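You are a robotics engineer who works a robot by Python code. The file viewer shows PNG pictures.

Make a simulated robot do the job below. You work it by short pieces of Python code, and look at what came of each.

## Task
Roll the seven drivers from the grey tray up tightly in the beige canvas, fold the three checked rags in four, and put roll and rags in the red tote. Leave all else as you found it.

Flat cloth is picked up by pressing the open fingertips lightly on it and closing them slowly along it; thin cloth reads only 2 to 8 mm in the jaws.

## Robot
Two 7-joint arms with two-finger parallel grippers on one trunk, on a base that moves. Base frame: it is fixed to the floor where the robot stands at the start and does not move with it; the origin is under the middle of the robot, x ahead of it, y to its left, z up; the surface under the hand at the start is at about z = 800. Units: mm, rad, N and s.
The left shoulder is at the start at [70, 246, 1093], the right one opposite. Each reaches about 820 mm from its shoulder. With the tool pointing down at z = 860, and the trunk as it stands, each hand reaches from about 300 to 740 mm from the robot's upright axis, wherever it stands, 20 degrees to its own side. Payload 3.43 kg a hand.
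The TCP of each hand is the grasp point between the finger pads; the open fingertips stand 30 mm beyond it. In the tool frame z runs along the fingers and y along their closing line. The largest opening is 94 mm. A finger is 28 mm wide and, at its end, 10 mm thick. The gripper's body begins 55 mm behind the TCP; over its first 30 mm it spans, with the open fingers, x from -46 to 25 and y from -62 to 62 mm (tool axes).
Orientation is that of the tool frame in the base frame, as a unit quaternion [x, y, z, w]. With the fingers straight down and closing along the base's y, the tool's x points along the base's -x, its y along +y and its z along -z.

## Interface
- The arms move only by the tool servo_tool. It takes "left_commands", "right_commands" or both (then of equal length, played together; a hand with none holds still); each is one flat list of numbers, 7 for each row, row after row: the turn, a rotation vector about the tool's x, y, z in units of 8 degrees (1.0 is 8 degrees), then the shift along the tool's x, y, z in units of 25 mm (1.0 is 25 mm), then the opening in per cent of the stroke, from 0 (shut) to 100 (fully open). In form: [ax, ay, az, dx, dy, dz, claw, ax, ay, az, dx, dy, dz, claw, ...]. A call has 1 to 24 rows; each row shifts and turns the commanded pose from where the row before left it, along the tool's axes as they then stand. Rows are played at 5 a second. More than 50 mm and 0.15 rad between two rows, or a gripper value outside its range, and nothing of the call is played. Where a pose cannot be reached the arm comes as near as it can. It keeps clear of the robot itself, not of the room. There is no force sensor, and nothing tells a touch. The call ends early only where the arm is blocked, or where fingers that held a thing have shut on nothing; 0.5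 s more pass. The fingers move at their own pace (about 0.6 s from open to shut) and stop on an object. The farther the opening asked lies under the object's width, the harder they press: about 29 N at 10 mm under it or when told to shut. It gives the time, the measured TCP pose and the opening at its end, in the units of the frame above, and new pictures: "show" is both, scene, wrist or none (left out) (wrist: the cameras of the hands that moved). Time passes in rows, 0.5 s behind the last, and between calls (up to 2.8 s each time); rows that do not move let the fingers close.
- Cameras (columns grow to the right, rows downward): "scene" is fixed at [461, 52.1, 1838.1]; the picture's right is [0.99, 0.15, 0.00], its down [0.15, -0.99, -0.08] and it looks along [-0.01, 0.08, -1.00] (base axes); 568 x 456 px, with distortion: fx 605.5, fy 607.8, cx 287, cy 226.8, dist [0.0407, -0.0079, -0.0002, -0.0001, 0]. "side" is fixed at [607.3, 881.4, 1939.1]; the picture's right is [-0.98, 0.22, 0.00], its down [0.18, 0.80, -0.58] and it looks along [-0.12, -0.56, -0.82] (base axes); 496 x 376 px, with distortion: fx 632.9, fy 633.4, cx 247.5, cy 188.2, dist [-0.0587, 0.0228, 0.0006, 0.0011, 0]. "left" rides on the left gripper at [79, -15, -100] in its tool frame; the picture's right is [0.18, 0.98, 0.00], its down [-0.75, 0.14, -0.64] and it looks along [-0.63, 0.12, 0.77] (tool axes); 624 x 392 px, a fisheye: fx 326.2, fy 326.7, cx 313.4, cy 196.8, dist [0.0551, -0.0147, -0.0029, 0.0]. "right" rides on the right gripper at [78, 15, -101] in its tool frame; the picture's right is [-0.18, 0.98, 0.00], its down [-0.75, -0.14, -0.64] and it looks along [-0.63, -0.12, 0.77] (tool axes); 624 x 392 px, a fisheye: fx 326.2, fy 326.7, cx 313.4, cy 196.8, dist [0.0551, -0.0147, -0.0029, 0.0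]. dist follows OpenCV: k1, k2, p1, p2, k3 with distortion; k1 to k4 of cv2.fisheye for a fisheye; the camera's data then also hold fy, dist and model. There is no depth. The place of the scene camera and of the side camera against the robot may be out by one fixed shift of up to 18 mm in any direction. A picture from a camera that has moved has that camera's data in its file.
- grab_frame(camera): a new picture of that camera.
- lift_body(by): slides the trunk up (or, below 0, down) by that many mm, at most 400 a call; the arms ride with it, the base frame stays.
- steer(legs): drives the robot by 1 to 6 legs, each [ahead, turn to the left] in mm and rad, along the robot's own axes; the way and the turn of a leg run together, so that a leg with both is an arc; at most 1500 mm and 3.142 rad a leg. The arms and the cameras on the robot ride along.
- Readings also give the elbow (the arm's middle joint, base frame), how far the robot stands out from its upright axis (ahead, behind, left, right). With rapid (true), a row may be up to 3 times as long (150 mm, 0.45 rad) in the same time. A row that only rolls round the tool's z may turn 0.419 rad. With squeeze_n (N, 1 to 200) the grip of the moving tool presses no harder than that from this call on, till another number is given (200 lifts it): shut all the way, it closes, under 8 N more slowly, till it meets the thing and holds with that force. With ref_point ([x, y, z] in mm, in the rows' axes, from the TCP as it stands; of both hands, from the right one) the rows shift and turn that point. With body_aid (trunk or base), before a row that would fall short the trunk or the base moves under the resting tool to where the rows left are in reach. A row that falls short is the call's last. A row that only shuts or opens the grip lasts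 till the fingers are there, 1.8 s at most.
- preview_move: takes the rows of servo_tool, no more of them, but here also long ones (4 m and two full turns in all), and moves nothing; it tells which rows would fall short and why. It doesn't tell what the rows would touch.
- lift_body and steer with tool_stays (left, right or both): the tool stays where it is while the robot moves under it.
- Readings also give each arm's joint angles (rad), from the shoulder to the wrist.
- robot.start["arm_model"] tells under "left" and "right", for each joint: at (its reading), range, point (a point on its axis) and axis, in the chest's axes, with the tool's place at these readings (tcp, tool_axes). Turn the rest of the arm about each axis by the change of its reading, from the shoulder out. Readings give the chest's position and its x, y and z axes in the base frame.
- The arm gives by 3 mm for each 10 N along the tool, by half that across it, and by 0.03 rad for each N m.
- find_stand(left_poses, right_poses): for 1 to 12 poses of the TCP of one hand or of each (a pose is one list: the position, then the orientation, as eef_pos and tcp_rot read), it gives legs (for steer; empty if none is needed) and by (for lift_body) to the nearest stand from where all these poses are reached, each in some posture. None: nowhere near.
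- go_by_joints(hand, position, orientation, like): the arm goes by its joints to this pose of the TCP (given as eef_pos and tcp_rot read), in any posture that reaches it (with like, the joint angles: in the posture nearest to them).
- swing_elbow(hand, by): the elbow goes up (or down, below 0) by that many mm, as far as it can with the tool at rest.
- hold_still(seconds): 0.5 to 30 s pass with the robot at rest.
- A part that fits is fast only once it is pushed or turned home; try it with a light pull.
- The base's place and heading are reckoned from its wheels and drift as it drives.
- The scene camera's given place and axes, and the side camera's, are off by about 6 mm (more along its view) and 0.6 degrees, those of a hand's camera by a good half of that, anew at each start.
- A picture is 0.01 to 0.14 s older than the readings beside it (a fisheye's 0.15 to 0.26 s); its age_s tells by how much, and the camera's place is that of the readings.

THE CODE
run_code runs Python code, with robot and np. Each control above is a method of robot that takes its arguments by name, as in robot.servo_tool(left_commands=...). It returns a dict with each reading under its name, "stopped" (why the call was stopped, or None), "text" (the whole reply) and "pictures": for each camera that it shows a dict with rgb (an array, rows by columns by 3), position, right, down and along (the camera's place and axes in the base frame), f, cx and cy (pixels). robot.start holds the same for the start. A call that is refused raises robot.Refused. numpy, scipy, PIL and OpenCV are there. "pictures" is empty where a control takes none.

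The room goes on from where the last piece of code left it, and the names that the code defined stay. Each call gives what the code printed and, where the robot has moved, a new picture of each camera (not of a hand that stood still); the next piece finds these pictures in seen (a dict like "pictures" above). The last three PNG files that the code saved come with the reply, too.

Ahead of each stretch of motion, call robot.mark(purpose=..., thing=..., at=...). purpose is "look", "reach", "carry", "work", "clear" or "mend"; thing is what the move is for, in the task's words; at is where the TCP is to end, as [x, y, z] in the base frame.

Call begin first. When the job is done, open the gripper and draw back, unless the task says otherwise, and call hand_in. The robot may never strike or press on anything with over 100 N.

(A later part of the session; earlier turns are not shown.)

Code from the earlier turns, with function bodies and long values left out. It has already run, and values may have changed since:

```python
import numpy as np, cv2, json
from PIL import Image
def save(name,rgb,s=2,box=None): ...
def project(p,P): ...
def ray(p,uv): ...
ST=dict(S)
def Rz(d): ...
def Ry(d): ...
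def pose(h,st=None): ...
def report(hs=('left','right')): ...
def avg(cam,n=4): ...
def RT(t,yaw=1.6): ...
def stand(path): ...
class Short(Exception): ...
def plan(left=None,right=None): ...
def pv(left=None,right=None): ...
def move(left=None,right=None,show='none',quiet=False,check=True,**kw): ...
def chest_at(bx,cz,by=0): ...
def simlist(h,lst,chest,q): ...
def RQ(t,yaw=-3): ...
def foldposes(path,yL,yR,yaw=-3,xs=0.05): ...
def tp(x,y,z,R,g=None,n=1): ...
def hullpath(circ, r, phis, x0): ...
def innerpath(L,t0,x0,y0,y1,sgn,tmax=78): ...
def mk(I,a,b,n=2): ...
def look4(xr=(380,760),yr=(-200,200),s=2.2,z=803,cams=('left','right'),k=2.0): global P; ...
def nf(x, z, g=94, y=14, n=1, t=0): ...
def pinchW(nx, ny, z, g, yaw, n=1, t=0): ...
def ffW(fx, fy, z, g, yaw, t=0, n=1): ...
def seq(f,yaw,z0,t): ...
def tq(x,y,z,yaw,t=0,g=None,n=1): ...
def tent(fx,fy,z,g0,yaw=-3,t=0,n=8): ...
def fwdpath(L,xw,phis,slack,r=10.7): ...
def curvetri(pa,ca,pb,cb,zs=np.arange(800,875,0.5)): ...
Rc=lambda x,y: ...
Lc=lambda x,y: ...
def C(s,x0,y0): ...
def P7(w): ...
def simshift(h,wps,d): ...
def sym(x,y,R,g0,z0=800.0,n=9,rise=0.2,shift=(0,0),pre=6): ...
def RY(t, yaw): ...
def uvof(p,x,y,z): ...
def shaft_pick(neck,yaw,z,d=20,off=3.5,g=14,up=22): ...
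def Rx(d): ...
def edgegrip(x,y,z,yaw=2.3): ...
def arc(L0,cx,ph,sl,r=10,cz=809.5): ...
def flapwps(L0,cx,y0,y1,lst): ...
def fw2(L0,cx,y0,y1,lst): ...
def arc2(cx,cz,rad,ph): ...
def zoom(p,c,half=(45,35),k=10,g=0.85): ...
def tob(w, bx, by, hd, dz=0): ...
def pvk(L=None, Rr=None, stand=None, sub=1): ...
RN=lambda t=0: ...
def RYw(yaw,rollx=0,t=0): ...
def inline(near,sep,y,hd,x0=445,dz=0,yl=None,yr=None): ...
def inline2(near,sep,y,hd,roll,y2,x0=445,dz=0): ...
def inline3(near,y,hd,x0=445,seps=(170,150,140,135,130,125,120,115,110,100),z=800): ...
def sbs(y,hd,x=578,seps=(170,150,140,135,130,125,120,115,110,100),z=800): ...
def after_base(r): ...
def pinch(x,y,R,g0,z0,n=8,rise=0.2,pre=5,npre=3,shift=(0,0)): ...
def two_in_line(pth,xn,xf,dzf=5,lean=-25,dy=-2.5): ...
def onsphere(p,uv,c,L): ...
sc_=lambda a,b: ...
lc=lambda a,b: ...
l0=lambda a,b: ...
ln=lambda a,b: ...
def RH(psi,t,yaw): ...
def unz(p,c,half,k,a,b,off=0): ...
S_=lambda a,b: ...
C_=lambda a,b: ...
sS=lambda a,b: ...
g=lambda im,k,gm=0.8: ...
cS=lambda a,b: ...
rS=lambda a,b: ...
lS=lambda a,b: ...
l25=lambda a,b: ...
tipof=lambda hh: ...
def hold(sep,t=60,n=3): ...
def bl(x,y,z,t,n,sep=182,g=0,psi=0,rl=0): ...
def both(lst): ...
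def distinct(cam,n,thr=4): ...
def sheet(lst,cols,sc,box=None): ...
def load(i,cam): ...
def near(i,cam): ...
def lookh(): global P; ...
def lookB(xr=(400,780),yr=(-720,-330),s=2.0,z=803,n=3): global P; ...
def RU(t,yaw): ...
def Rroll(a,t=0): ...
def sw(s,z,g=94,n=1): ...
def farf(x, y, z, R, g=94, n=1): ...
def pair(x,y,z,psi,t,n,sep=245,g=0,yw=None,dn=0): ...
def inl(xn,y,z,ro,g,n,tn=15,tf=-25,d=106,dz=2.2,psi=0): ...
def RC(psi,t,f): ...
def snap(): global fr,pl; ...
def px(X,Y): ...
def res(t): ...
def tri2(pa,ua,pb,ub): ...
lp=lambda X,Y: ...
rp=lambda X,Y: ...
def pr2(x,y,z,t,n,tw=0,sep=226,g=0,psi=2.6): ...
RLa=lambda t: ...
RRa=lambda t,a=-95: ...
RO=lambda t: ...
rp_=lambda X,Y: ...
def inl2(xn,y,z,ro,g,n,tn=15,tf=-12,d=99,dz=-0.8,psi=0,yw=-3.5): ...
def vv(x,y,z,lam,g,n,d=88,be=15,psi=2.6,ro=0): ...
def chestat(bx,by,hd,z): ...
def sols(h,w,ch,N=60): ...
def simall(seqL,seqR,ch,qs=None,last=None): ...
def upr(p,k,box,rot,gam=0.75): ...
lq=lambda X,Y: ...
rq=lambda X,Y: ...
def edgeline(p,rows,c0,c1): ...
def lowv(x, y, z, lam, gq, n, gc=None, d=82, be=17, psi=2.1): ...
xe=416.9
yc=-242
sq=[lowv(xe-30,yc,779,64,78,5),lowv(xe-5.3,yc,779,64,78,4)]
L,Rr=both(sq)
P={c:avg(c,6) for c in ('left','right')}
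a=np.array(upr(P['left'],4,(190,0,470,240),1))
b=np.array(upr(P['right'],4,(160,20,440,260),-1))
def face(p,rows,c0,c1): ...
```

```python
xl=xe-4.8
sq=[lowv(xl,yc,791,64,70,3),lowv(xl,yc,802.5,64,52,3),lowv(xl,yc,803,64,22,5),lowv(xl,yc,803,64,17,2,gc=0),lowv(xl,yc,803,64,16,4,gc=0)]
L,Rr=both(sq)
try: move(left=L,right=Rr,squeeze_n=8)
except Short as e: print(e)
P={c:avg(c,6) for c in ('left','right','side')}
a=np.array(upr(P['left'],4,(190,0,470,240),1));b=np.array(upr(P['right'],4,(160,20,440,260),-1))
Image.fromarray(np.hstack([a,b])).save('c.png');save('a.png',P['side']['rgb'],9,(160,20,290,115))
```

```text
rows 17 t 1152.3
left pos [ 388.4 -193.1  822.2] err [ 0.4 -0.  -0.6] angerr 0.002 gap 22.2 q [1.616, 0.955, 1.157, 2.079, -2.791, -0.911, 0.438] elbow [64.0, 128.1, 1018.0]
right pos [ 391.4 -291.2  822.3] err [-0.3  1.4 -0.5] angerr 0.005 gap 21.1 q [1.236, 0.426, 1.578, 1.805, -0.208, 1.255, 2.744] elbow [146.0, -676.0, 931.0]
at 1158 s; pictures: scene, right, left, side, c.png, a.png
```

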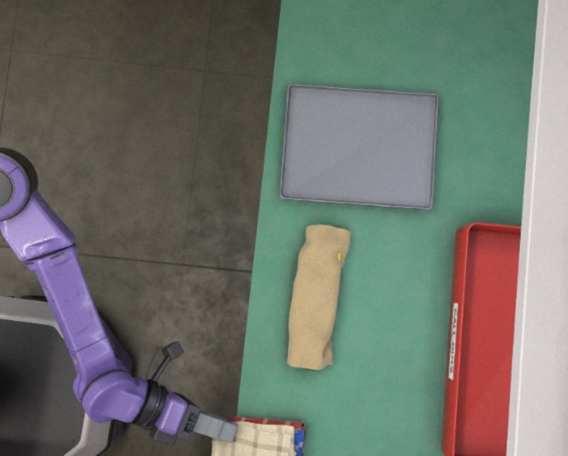

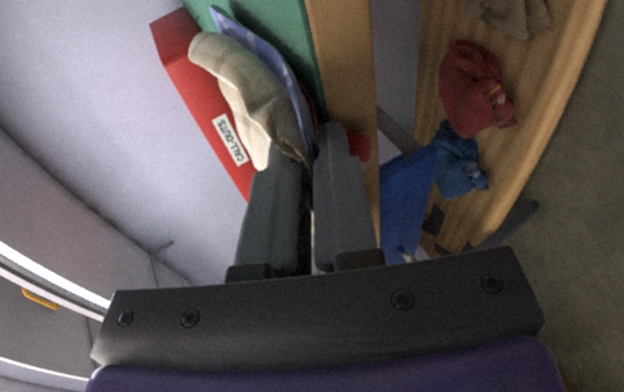

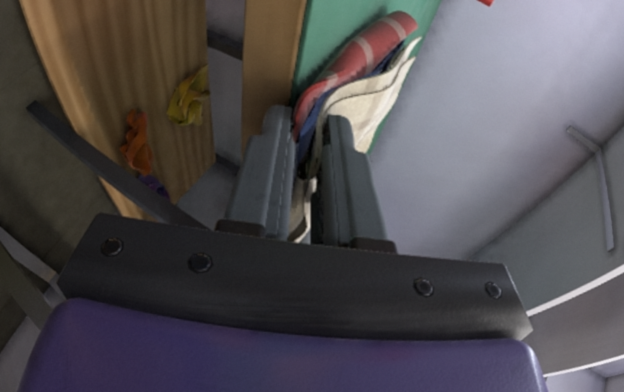

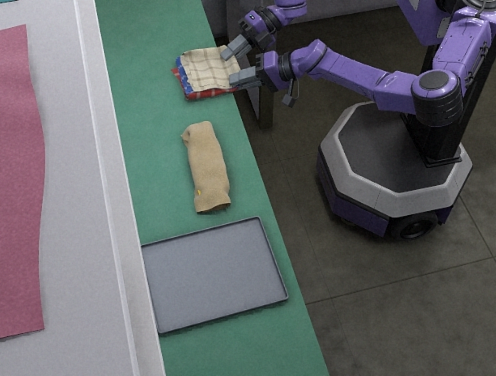

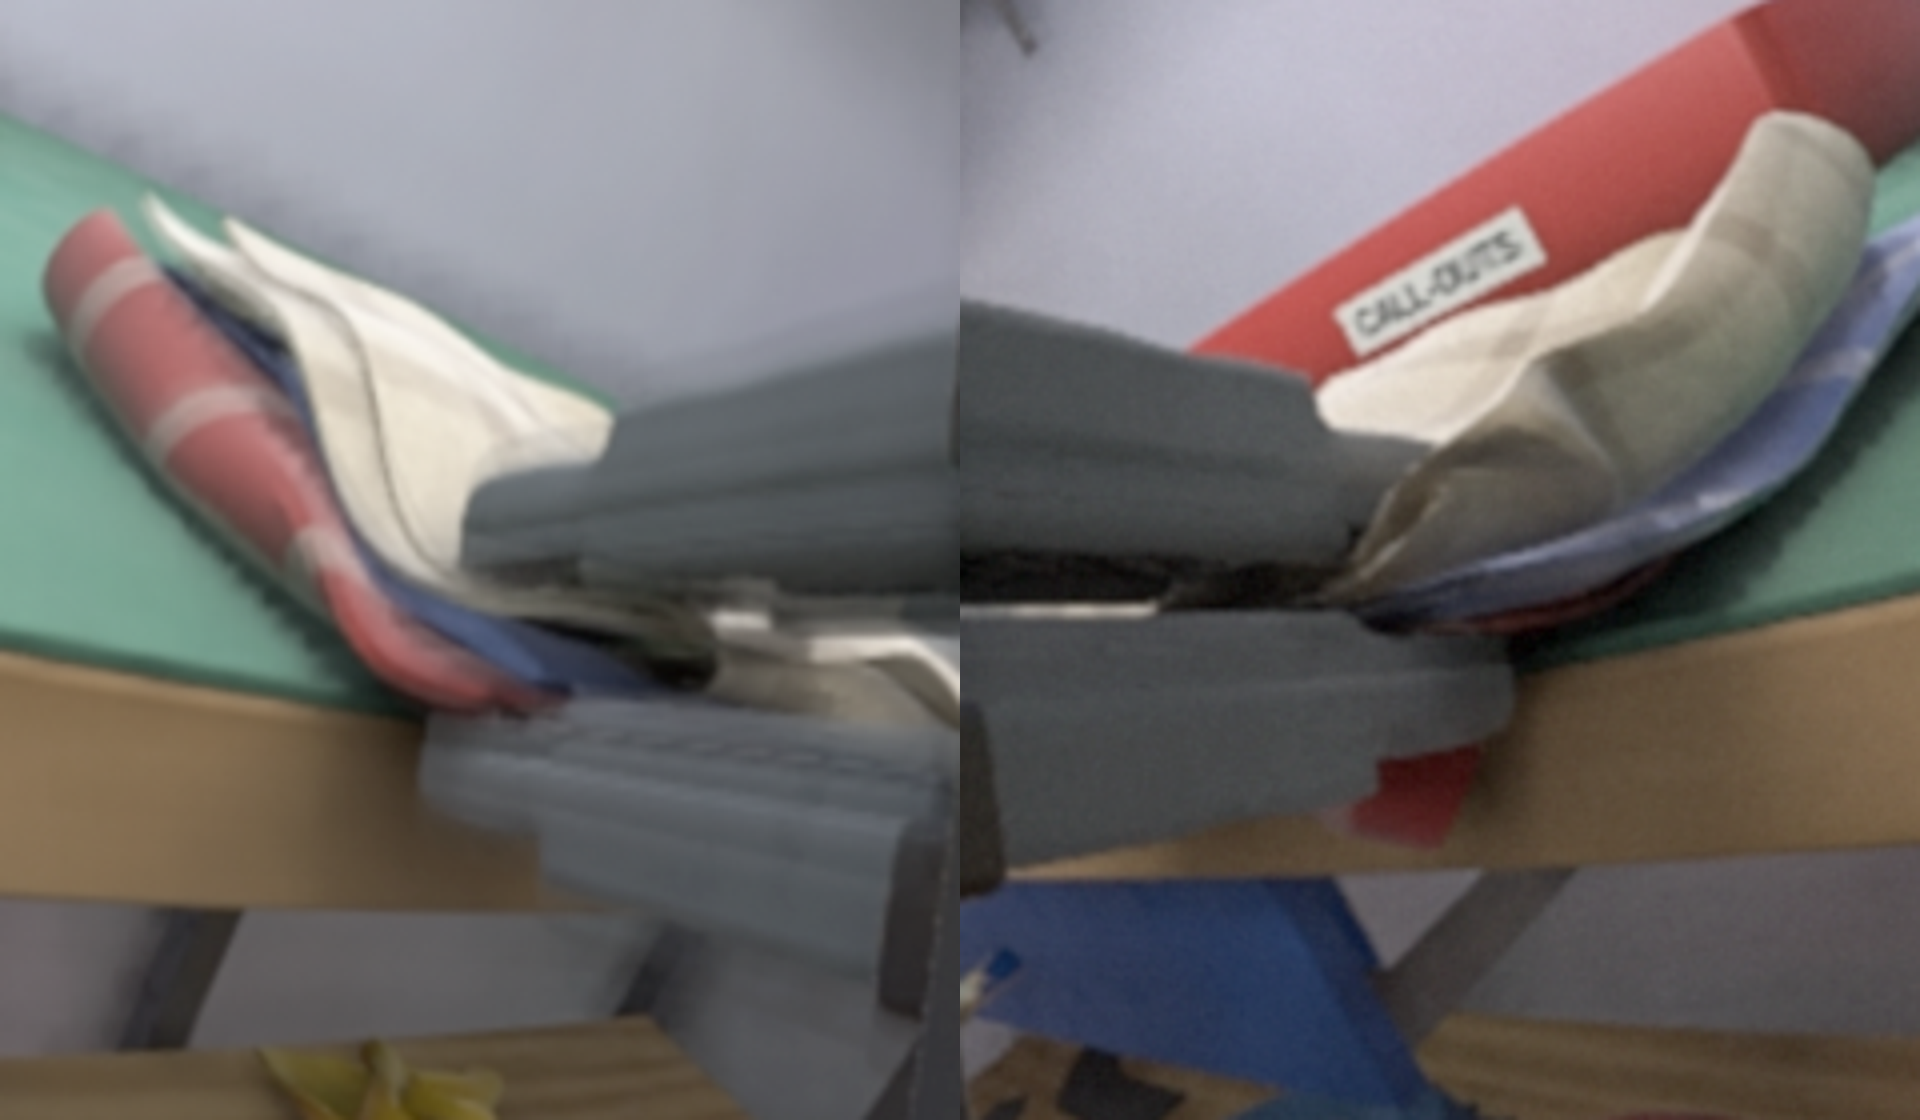

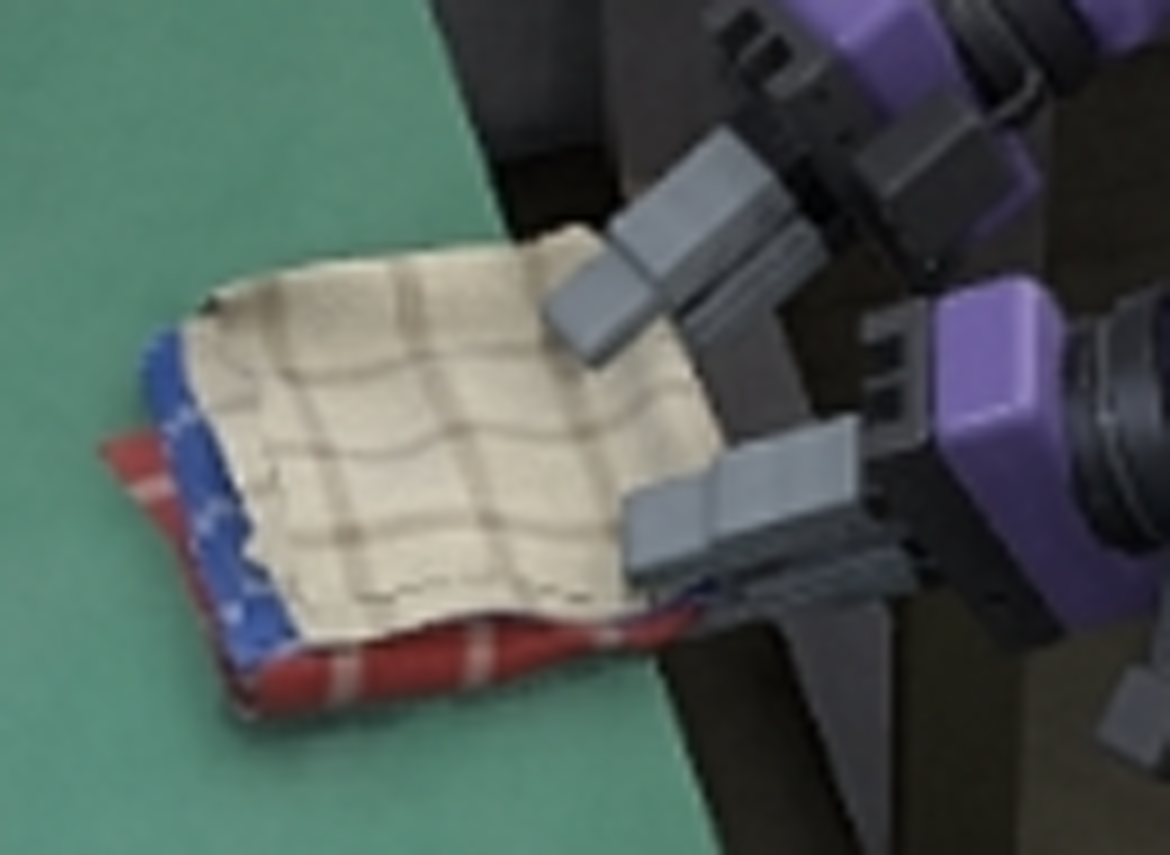

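```python
robot.mark(purpose='reach',thing='stack of three checked rags',at=[368,-193,822])
sq=[lowv(xl-20,yc,803,64,16,5,gc=0)]
L,Rr=both(sq)
try: move(left=L,right=Rr)
except Short as e: print(e)
def look2(k=4):
    global P
    P={c:avg(c,6) for c in ('left','right','side')}
    a=np.array(upr(P['left'],k,(190,0,470,240),1));b=np.array(upr(P['right'],k,(160,20,440,260),-1))
    Image.fromarray(np.hstack([a,b])).save('c.png');save('a.png',P['side']['rgb'],9,(160,20,290,115))
look2()
```

```text
rows 5 t 1160.2
left pos [ 369.1 -193.2  822.1] err [ 1.1 -0.1 -0.7] angerr 0.006 gap 13.0 q [1.609, 0.991, 1.15, 2.15, -2.812, -0.955, 0.461] elbow [55.0, 134.9, 1016.0]
right pos [ 372.  -291.7  822.6] err [ 0.3  0.9 -0.2] angerr 0.006 gap 9.3 q [1.234, 0.443, 1.562, 1.873, -0.25, 1.314, 2.751] elbow [145.0, -681.0, 930.0]
at 1166 s; pictures: scene, right, left, side, c.png, a.png
```

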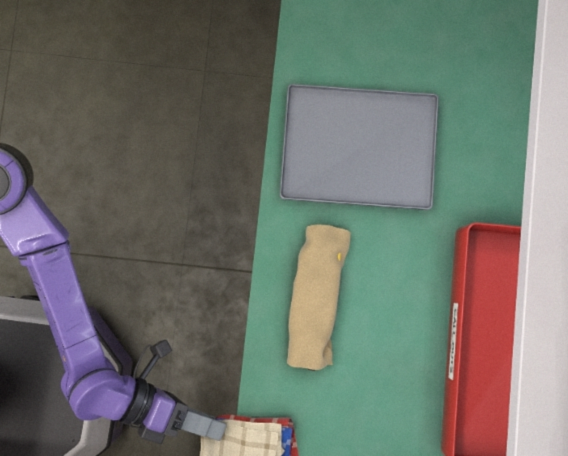

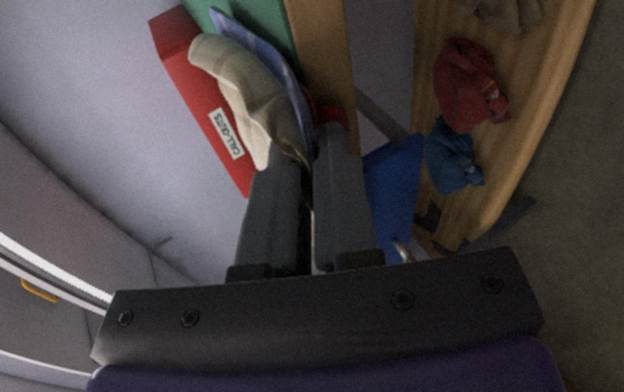

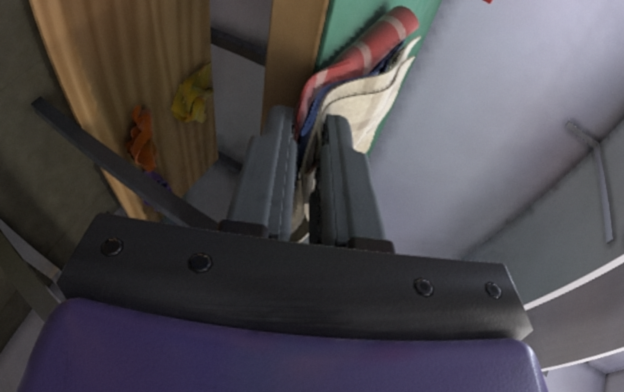

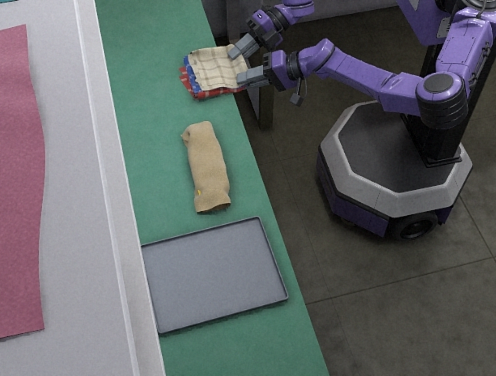

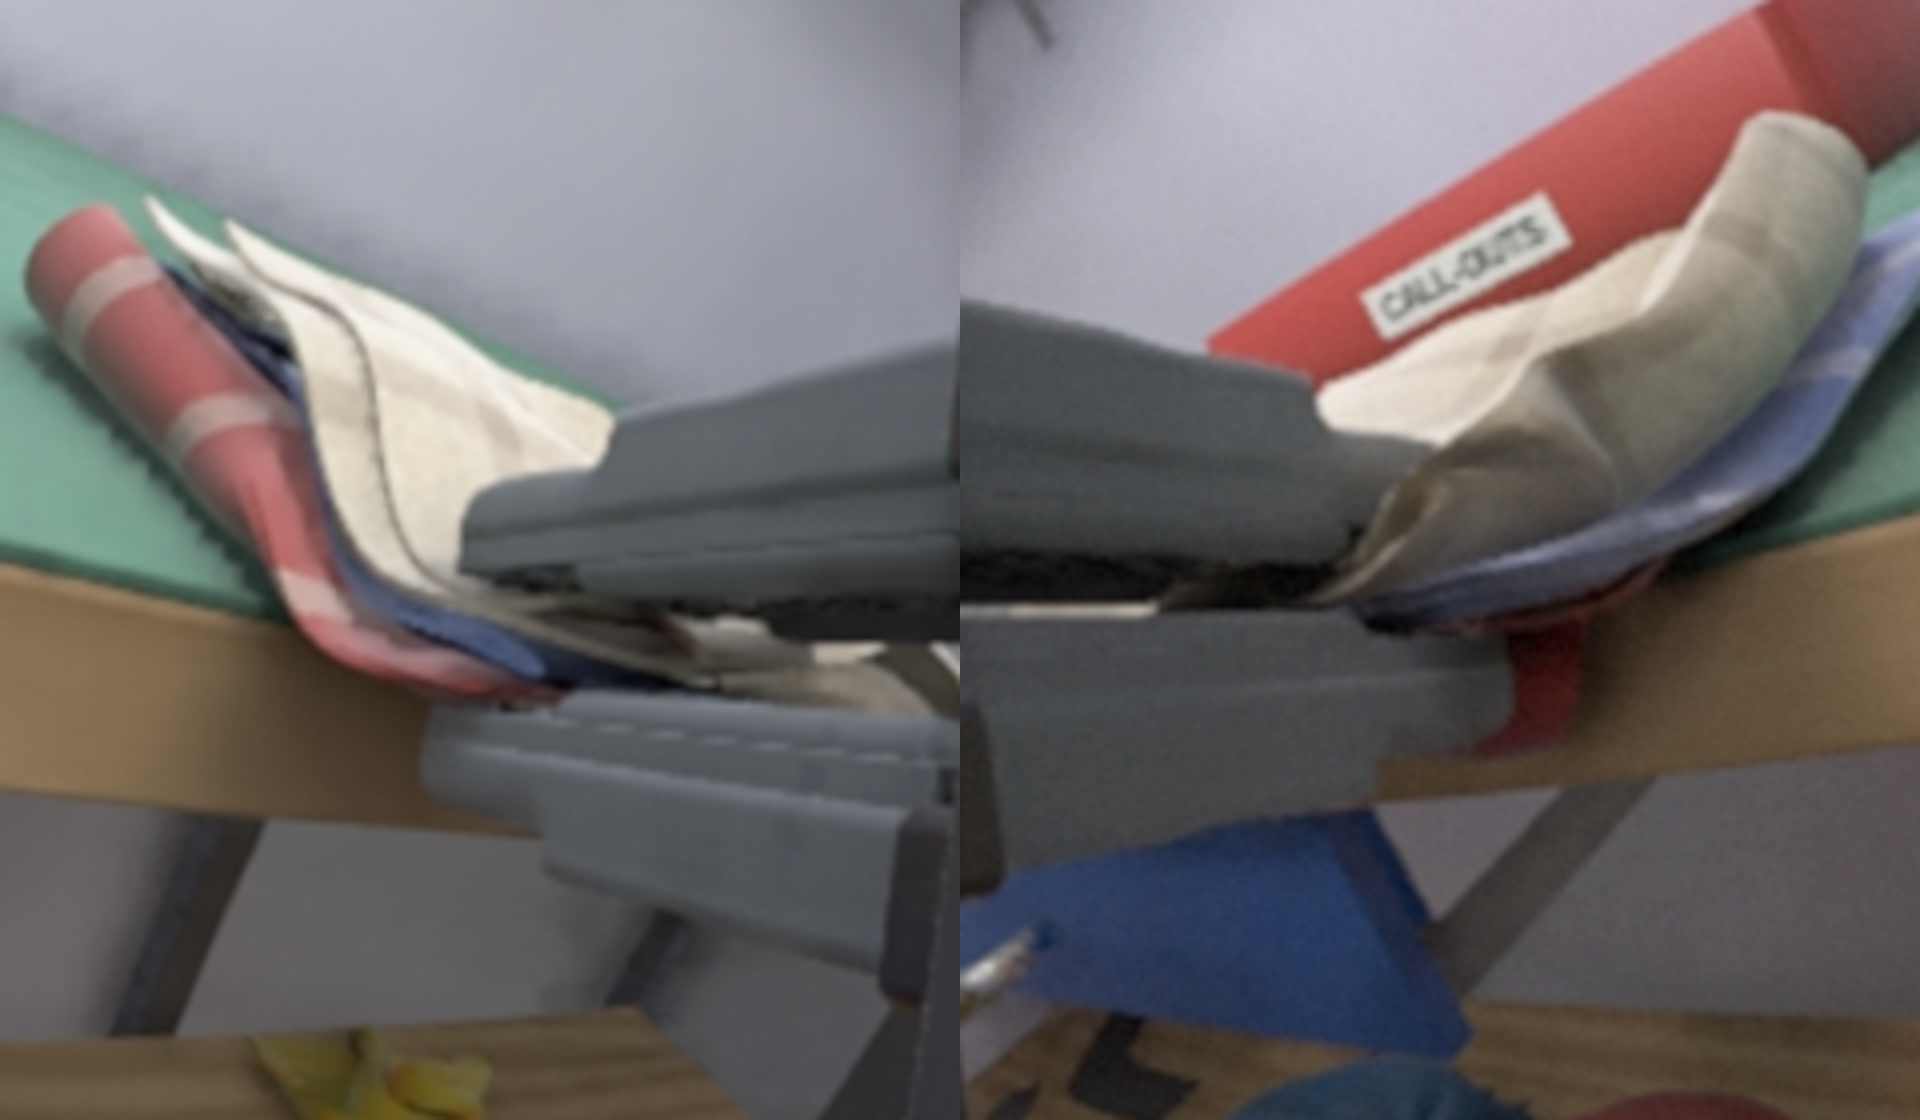

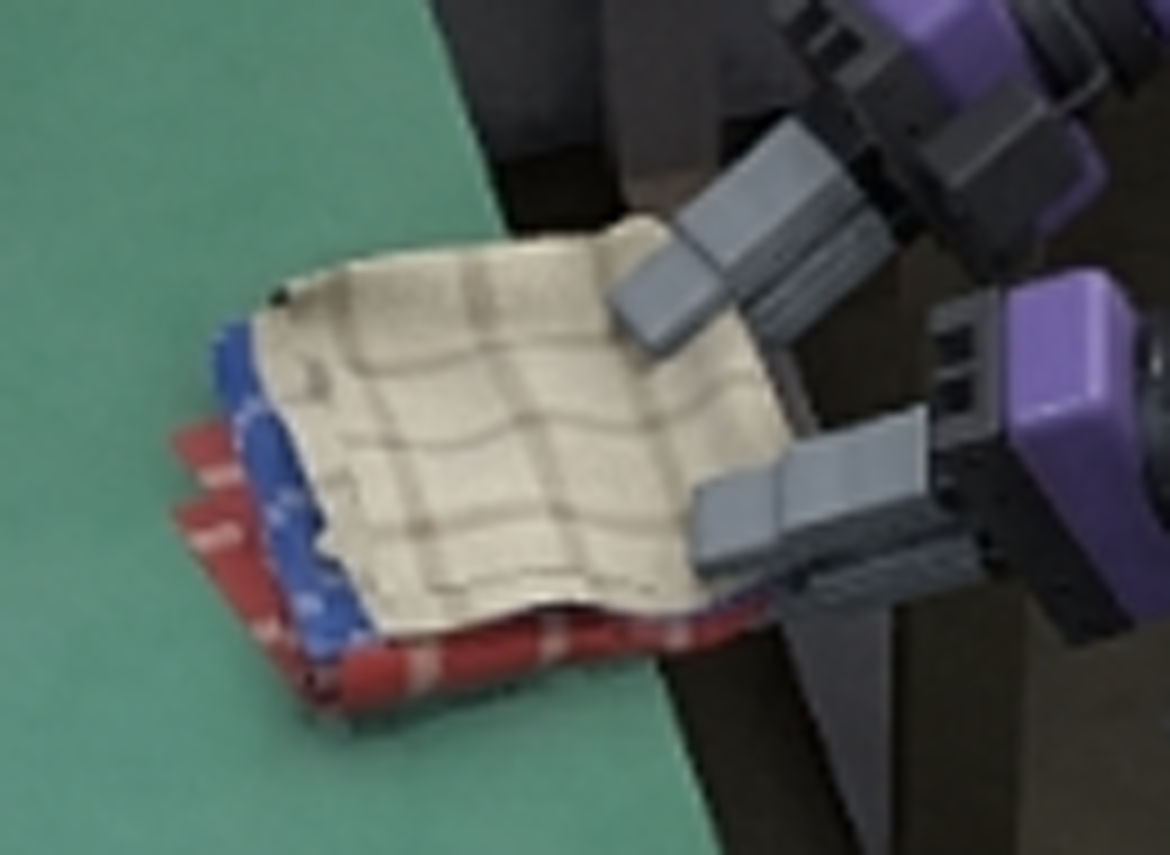

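```python
def low1(h,x,y,z,lam,gq,n,gc=None,be=17,psi=2.1):
    R=Rz(psi)@(RT(lam,0) if h=='left' else RU(lam,0))@Ry(-be);c=R[:,1]*np.sign(R[2,1])
    return tp(*(np.array([x,y,z])+c*gq/2),R,gq if gc is None else gc,n)
robot.mark(purpose='mend',thing='red checked rag',at=[384,-282,820])
Rr=[low1('right',393.5,-283,802,64,40,3),low1('right',393,-278,772,64,84,5,be=12)]
move(right=Rr,squeeze_n=200)
look2()
```

```text
rows 8 t 1168.5
right pos [ 384.7 -283.6  822.1] err [-0.6  0.9 -0.5] angerr 0.004 gap 84.2 q [1.262, 0.358, 1.545, 1.787, -0.271, 1.417, 2.73] elbow [153.0, -657.0, 935.0]
at 1174 s; pictures: scene, right, side, c.png, a.png
```

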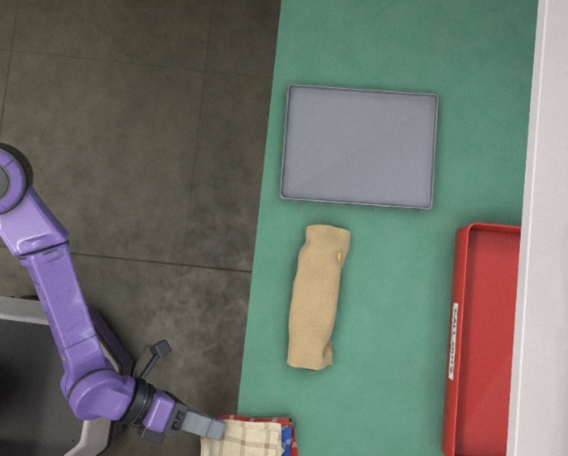

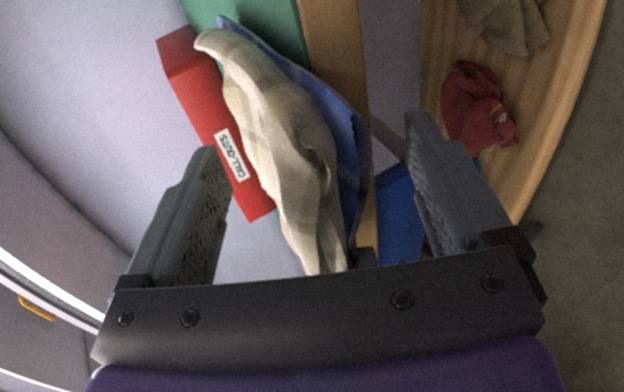

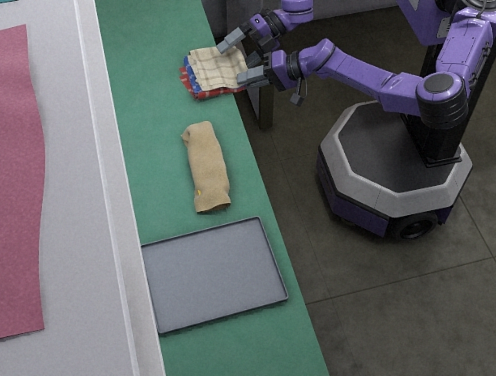

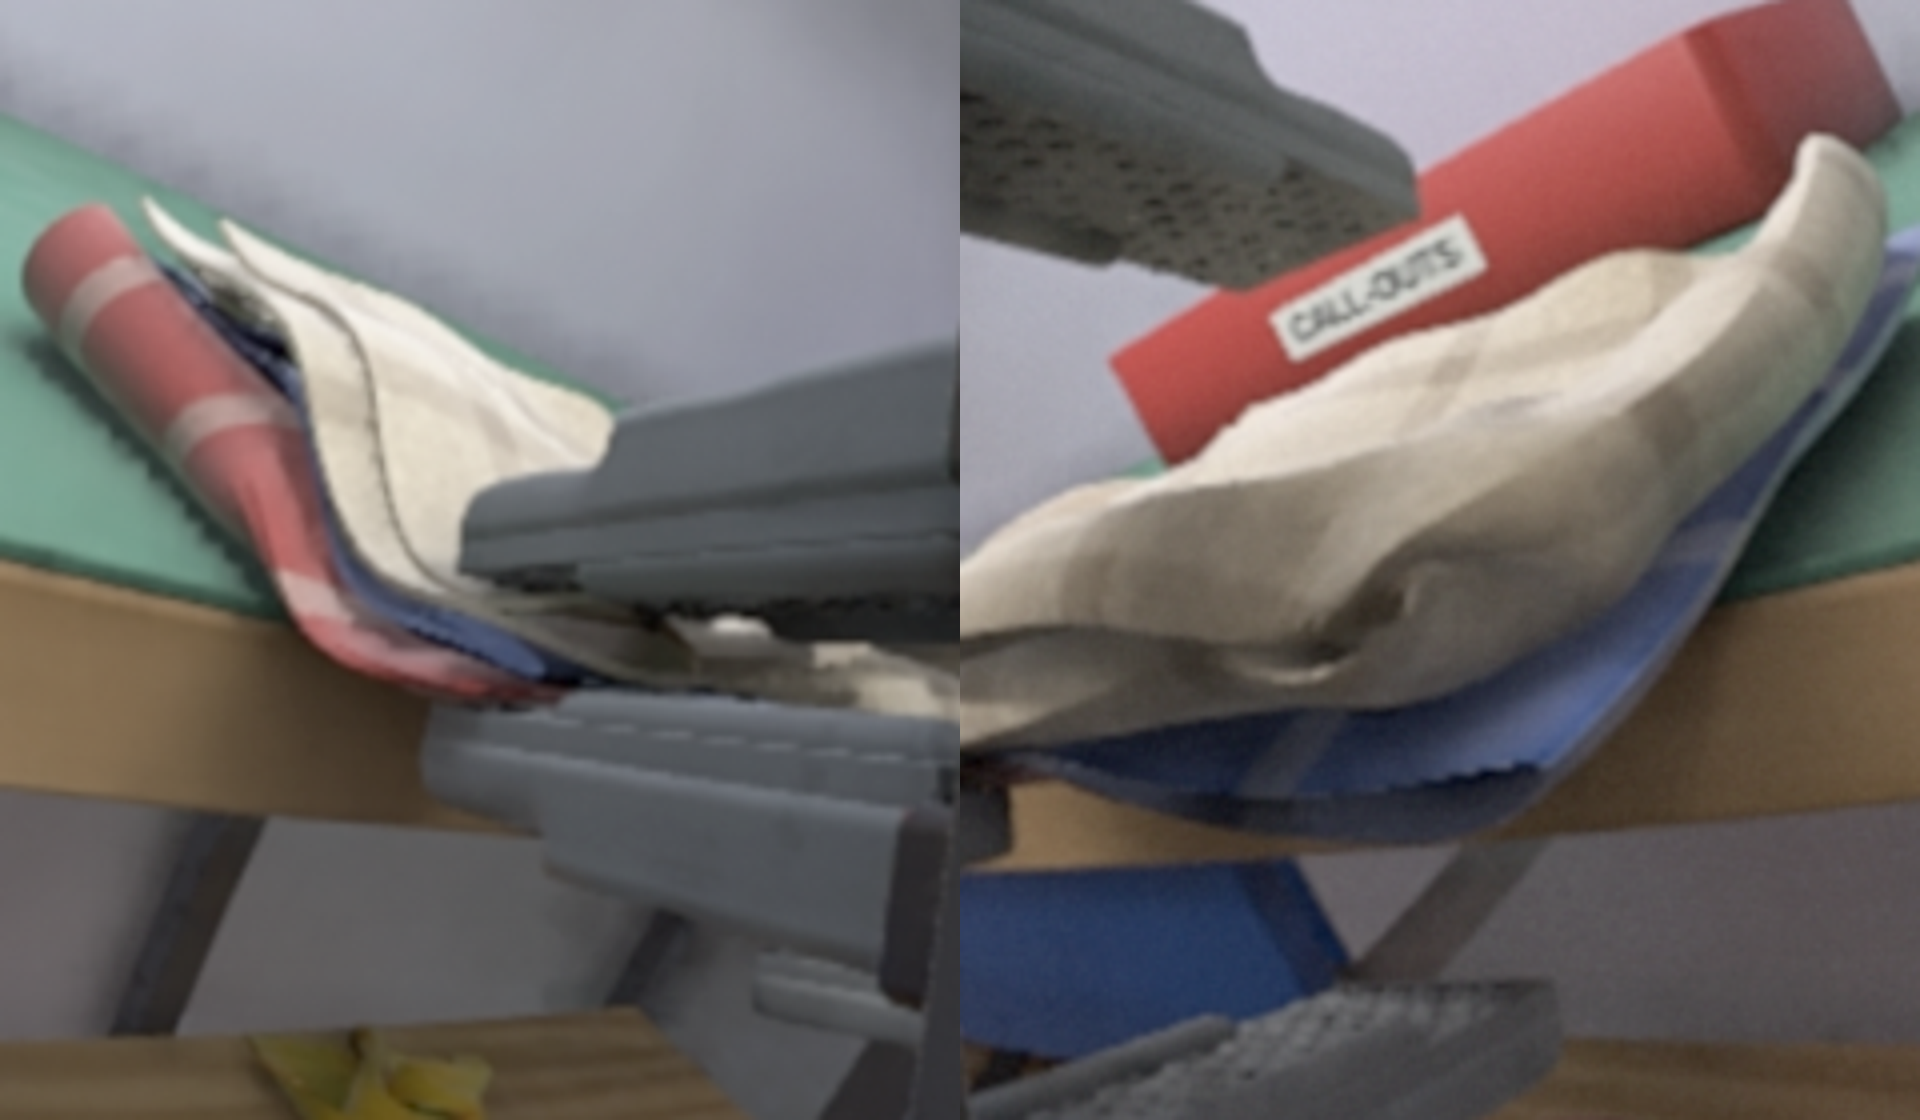

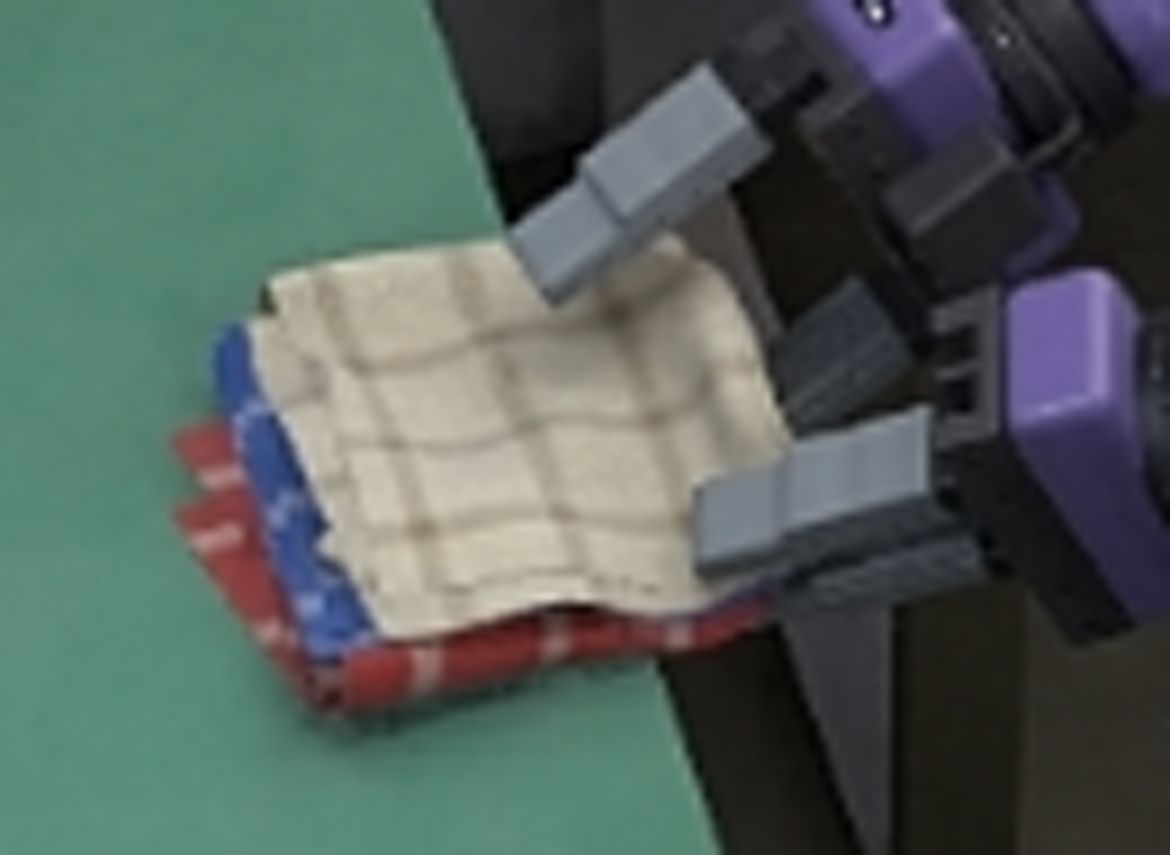

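```python
import inspect
report()
look2()
```

```text
left pos [ 368.5 -193.1  822.1] err [ 0.5 -0.  -0.7] angerr 0.005 gap 12.8 q [1.609, 0.993, 1.15, 2.154, -2.81, -0.956, 0.463] elbow [55.0, 134.9, 1016.0]
right pos [ 384.7 -283.6  822.1] err [-0.6  0.9 -0.5] angerr 0.004 gap 84.2 q [1.262, 0.358, 1.545, 1.787, -0.271, 1.417, 2.73] elbow [153.0, -657.0, 935.0]
at 1181 s; pictures: c.png, a.png
```

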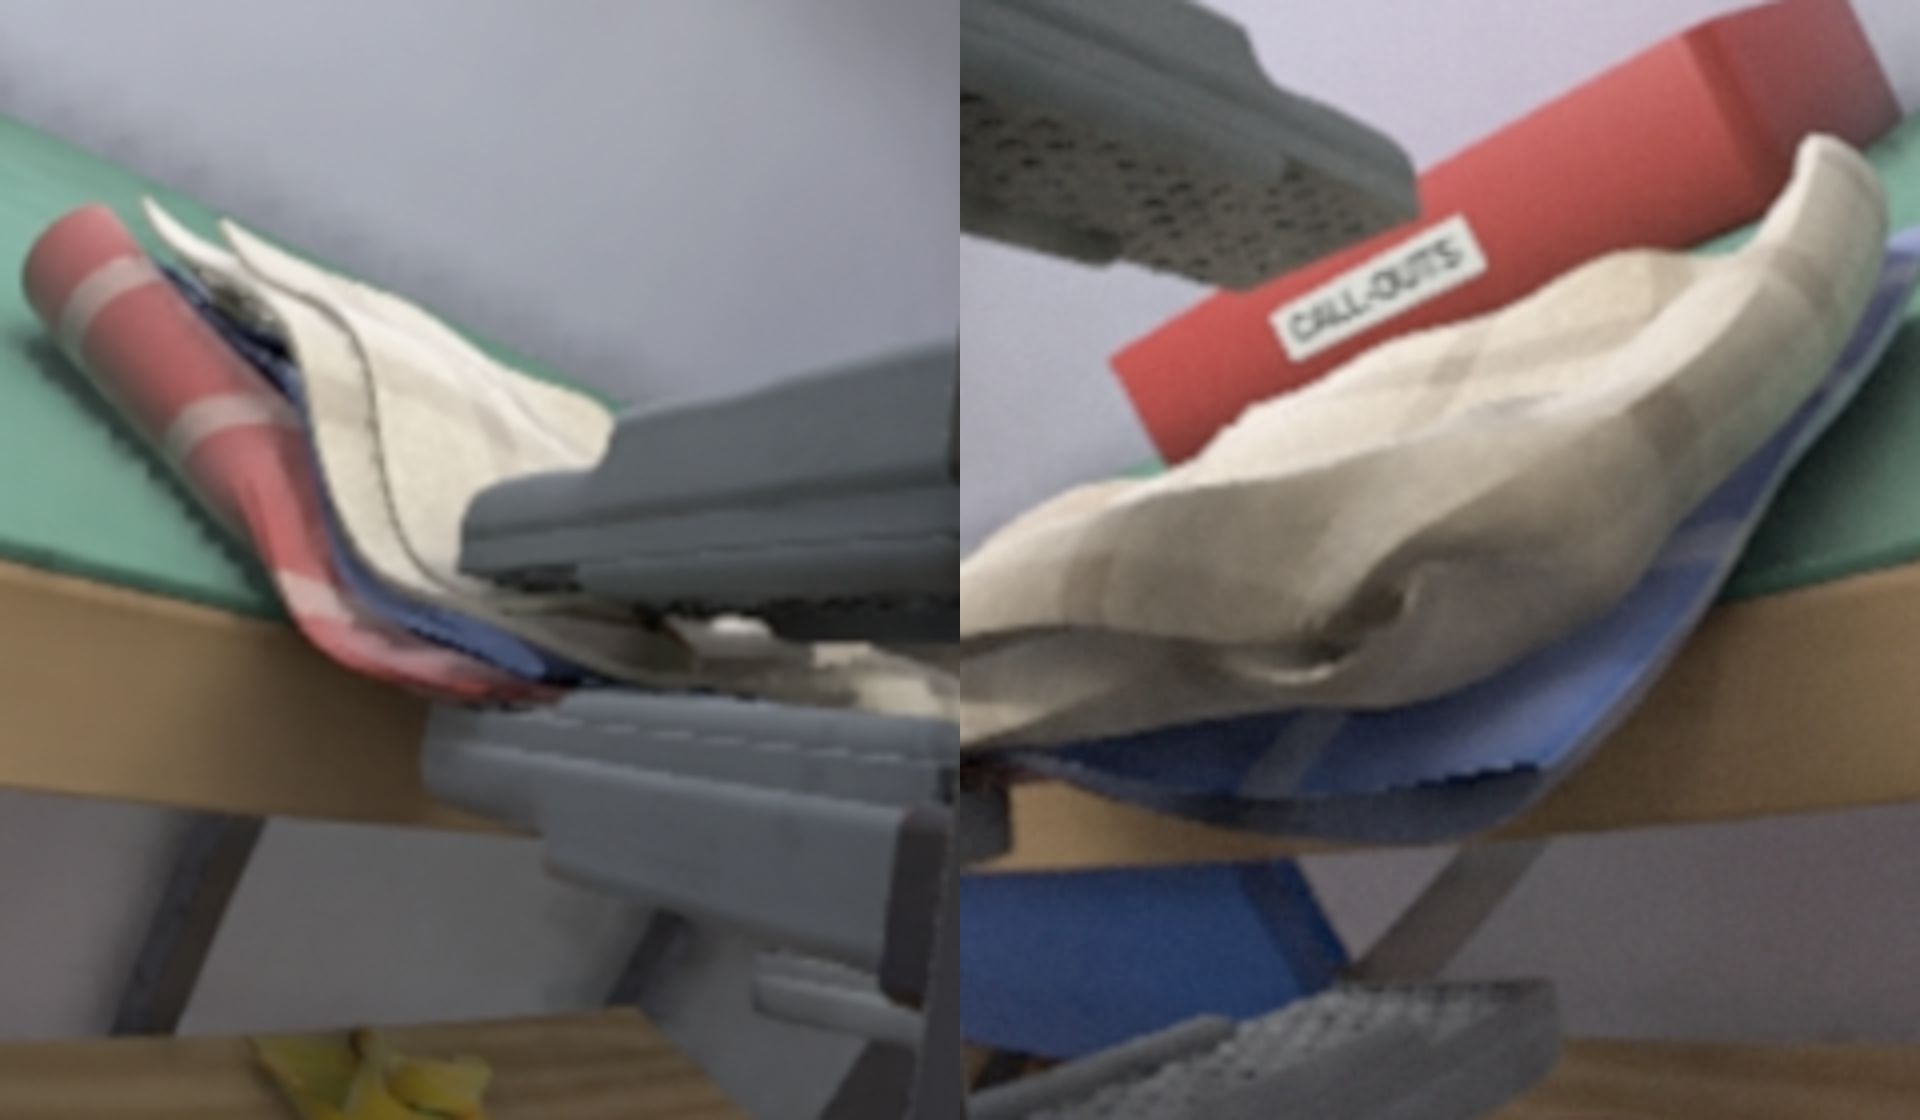

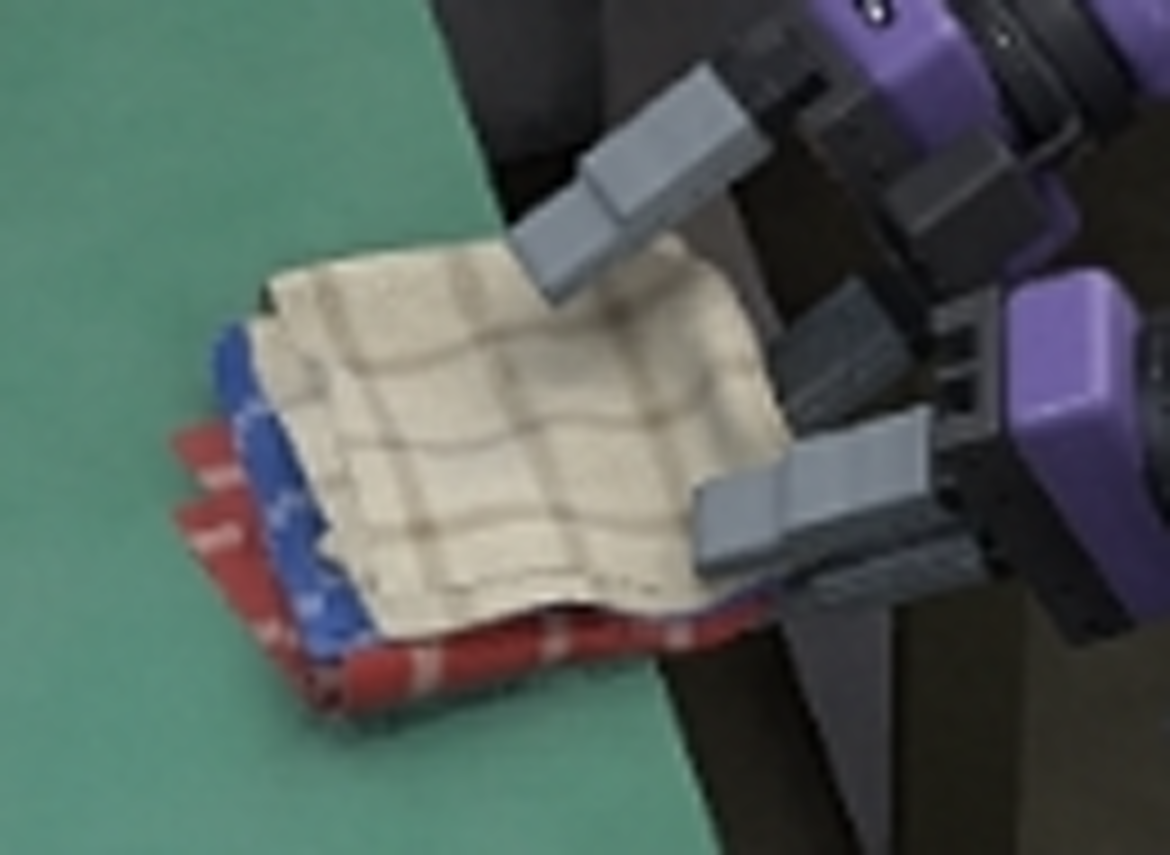

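```python
def face(y): return 416.3+(-187-y)*(420.6-416.3)/109
def padcorners(w):
    R=w['R'];c=R[:,1]*np.sign(R[2,1]);tip=w['p']+R[:,2]*30
    e=tip-c*w['g']/2
    return [e+R[:,0]*s*14 for s in (-1,1)]
w=low1('right',415.5,-274,772,68,84,2,be=12)
for q in padcorners(w): print(np.round(q,1),round(face(q[1])-q[0],1))
print(pv(None,[w]))
robot.mark(purpose='reach',thing='the three folded rags',at=[float(v) for v in w['p']])
move(right=[w])
look2()
```

```text
[ 412.3 -260.4  773.1] 6.9
[ 418.7 -287.6  770.9] 1.6
every row is in reach
rows 2 t 1184.3
right pos [ 403.2 -279.8  821.1] err [-1.1  0.9 -0.8] angerr 0.006 gap 84.2 q [1.248, 0.33, 1.539, 1.714, -0.332, 1.363, 2.763] elbow [154.0, -649.0, 931.0]
at 1190 s; pictures: scene, right, side, c.png, a.png
```

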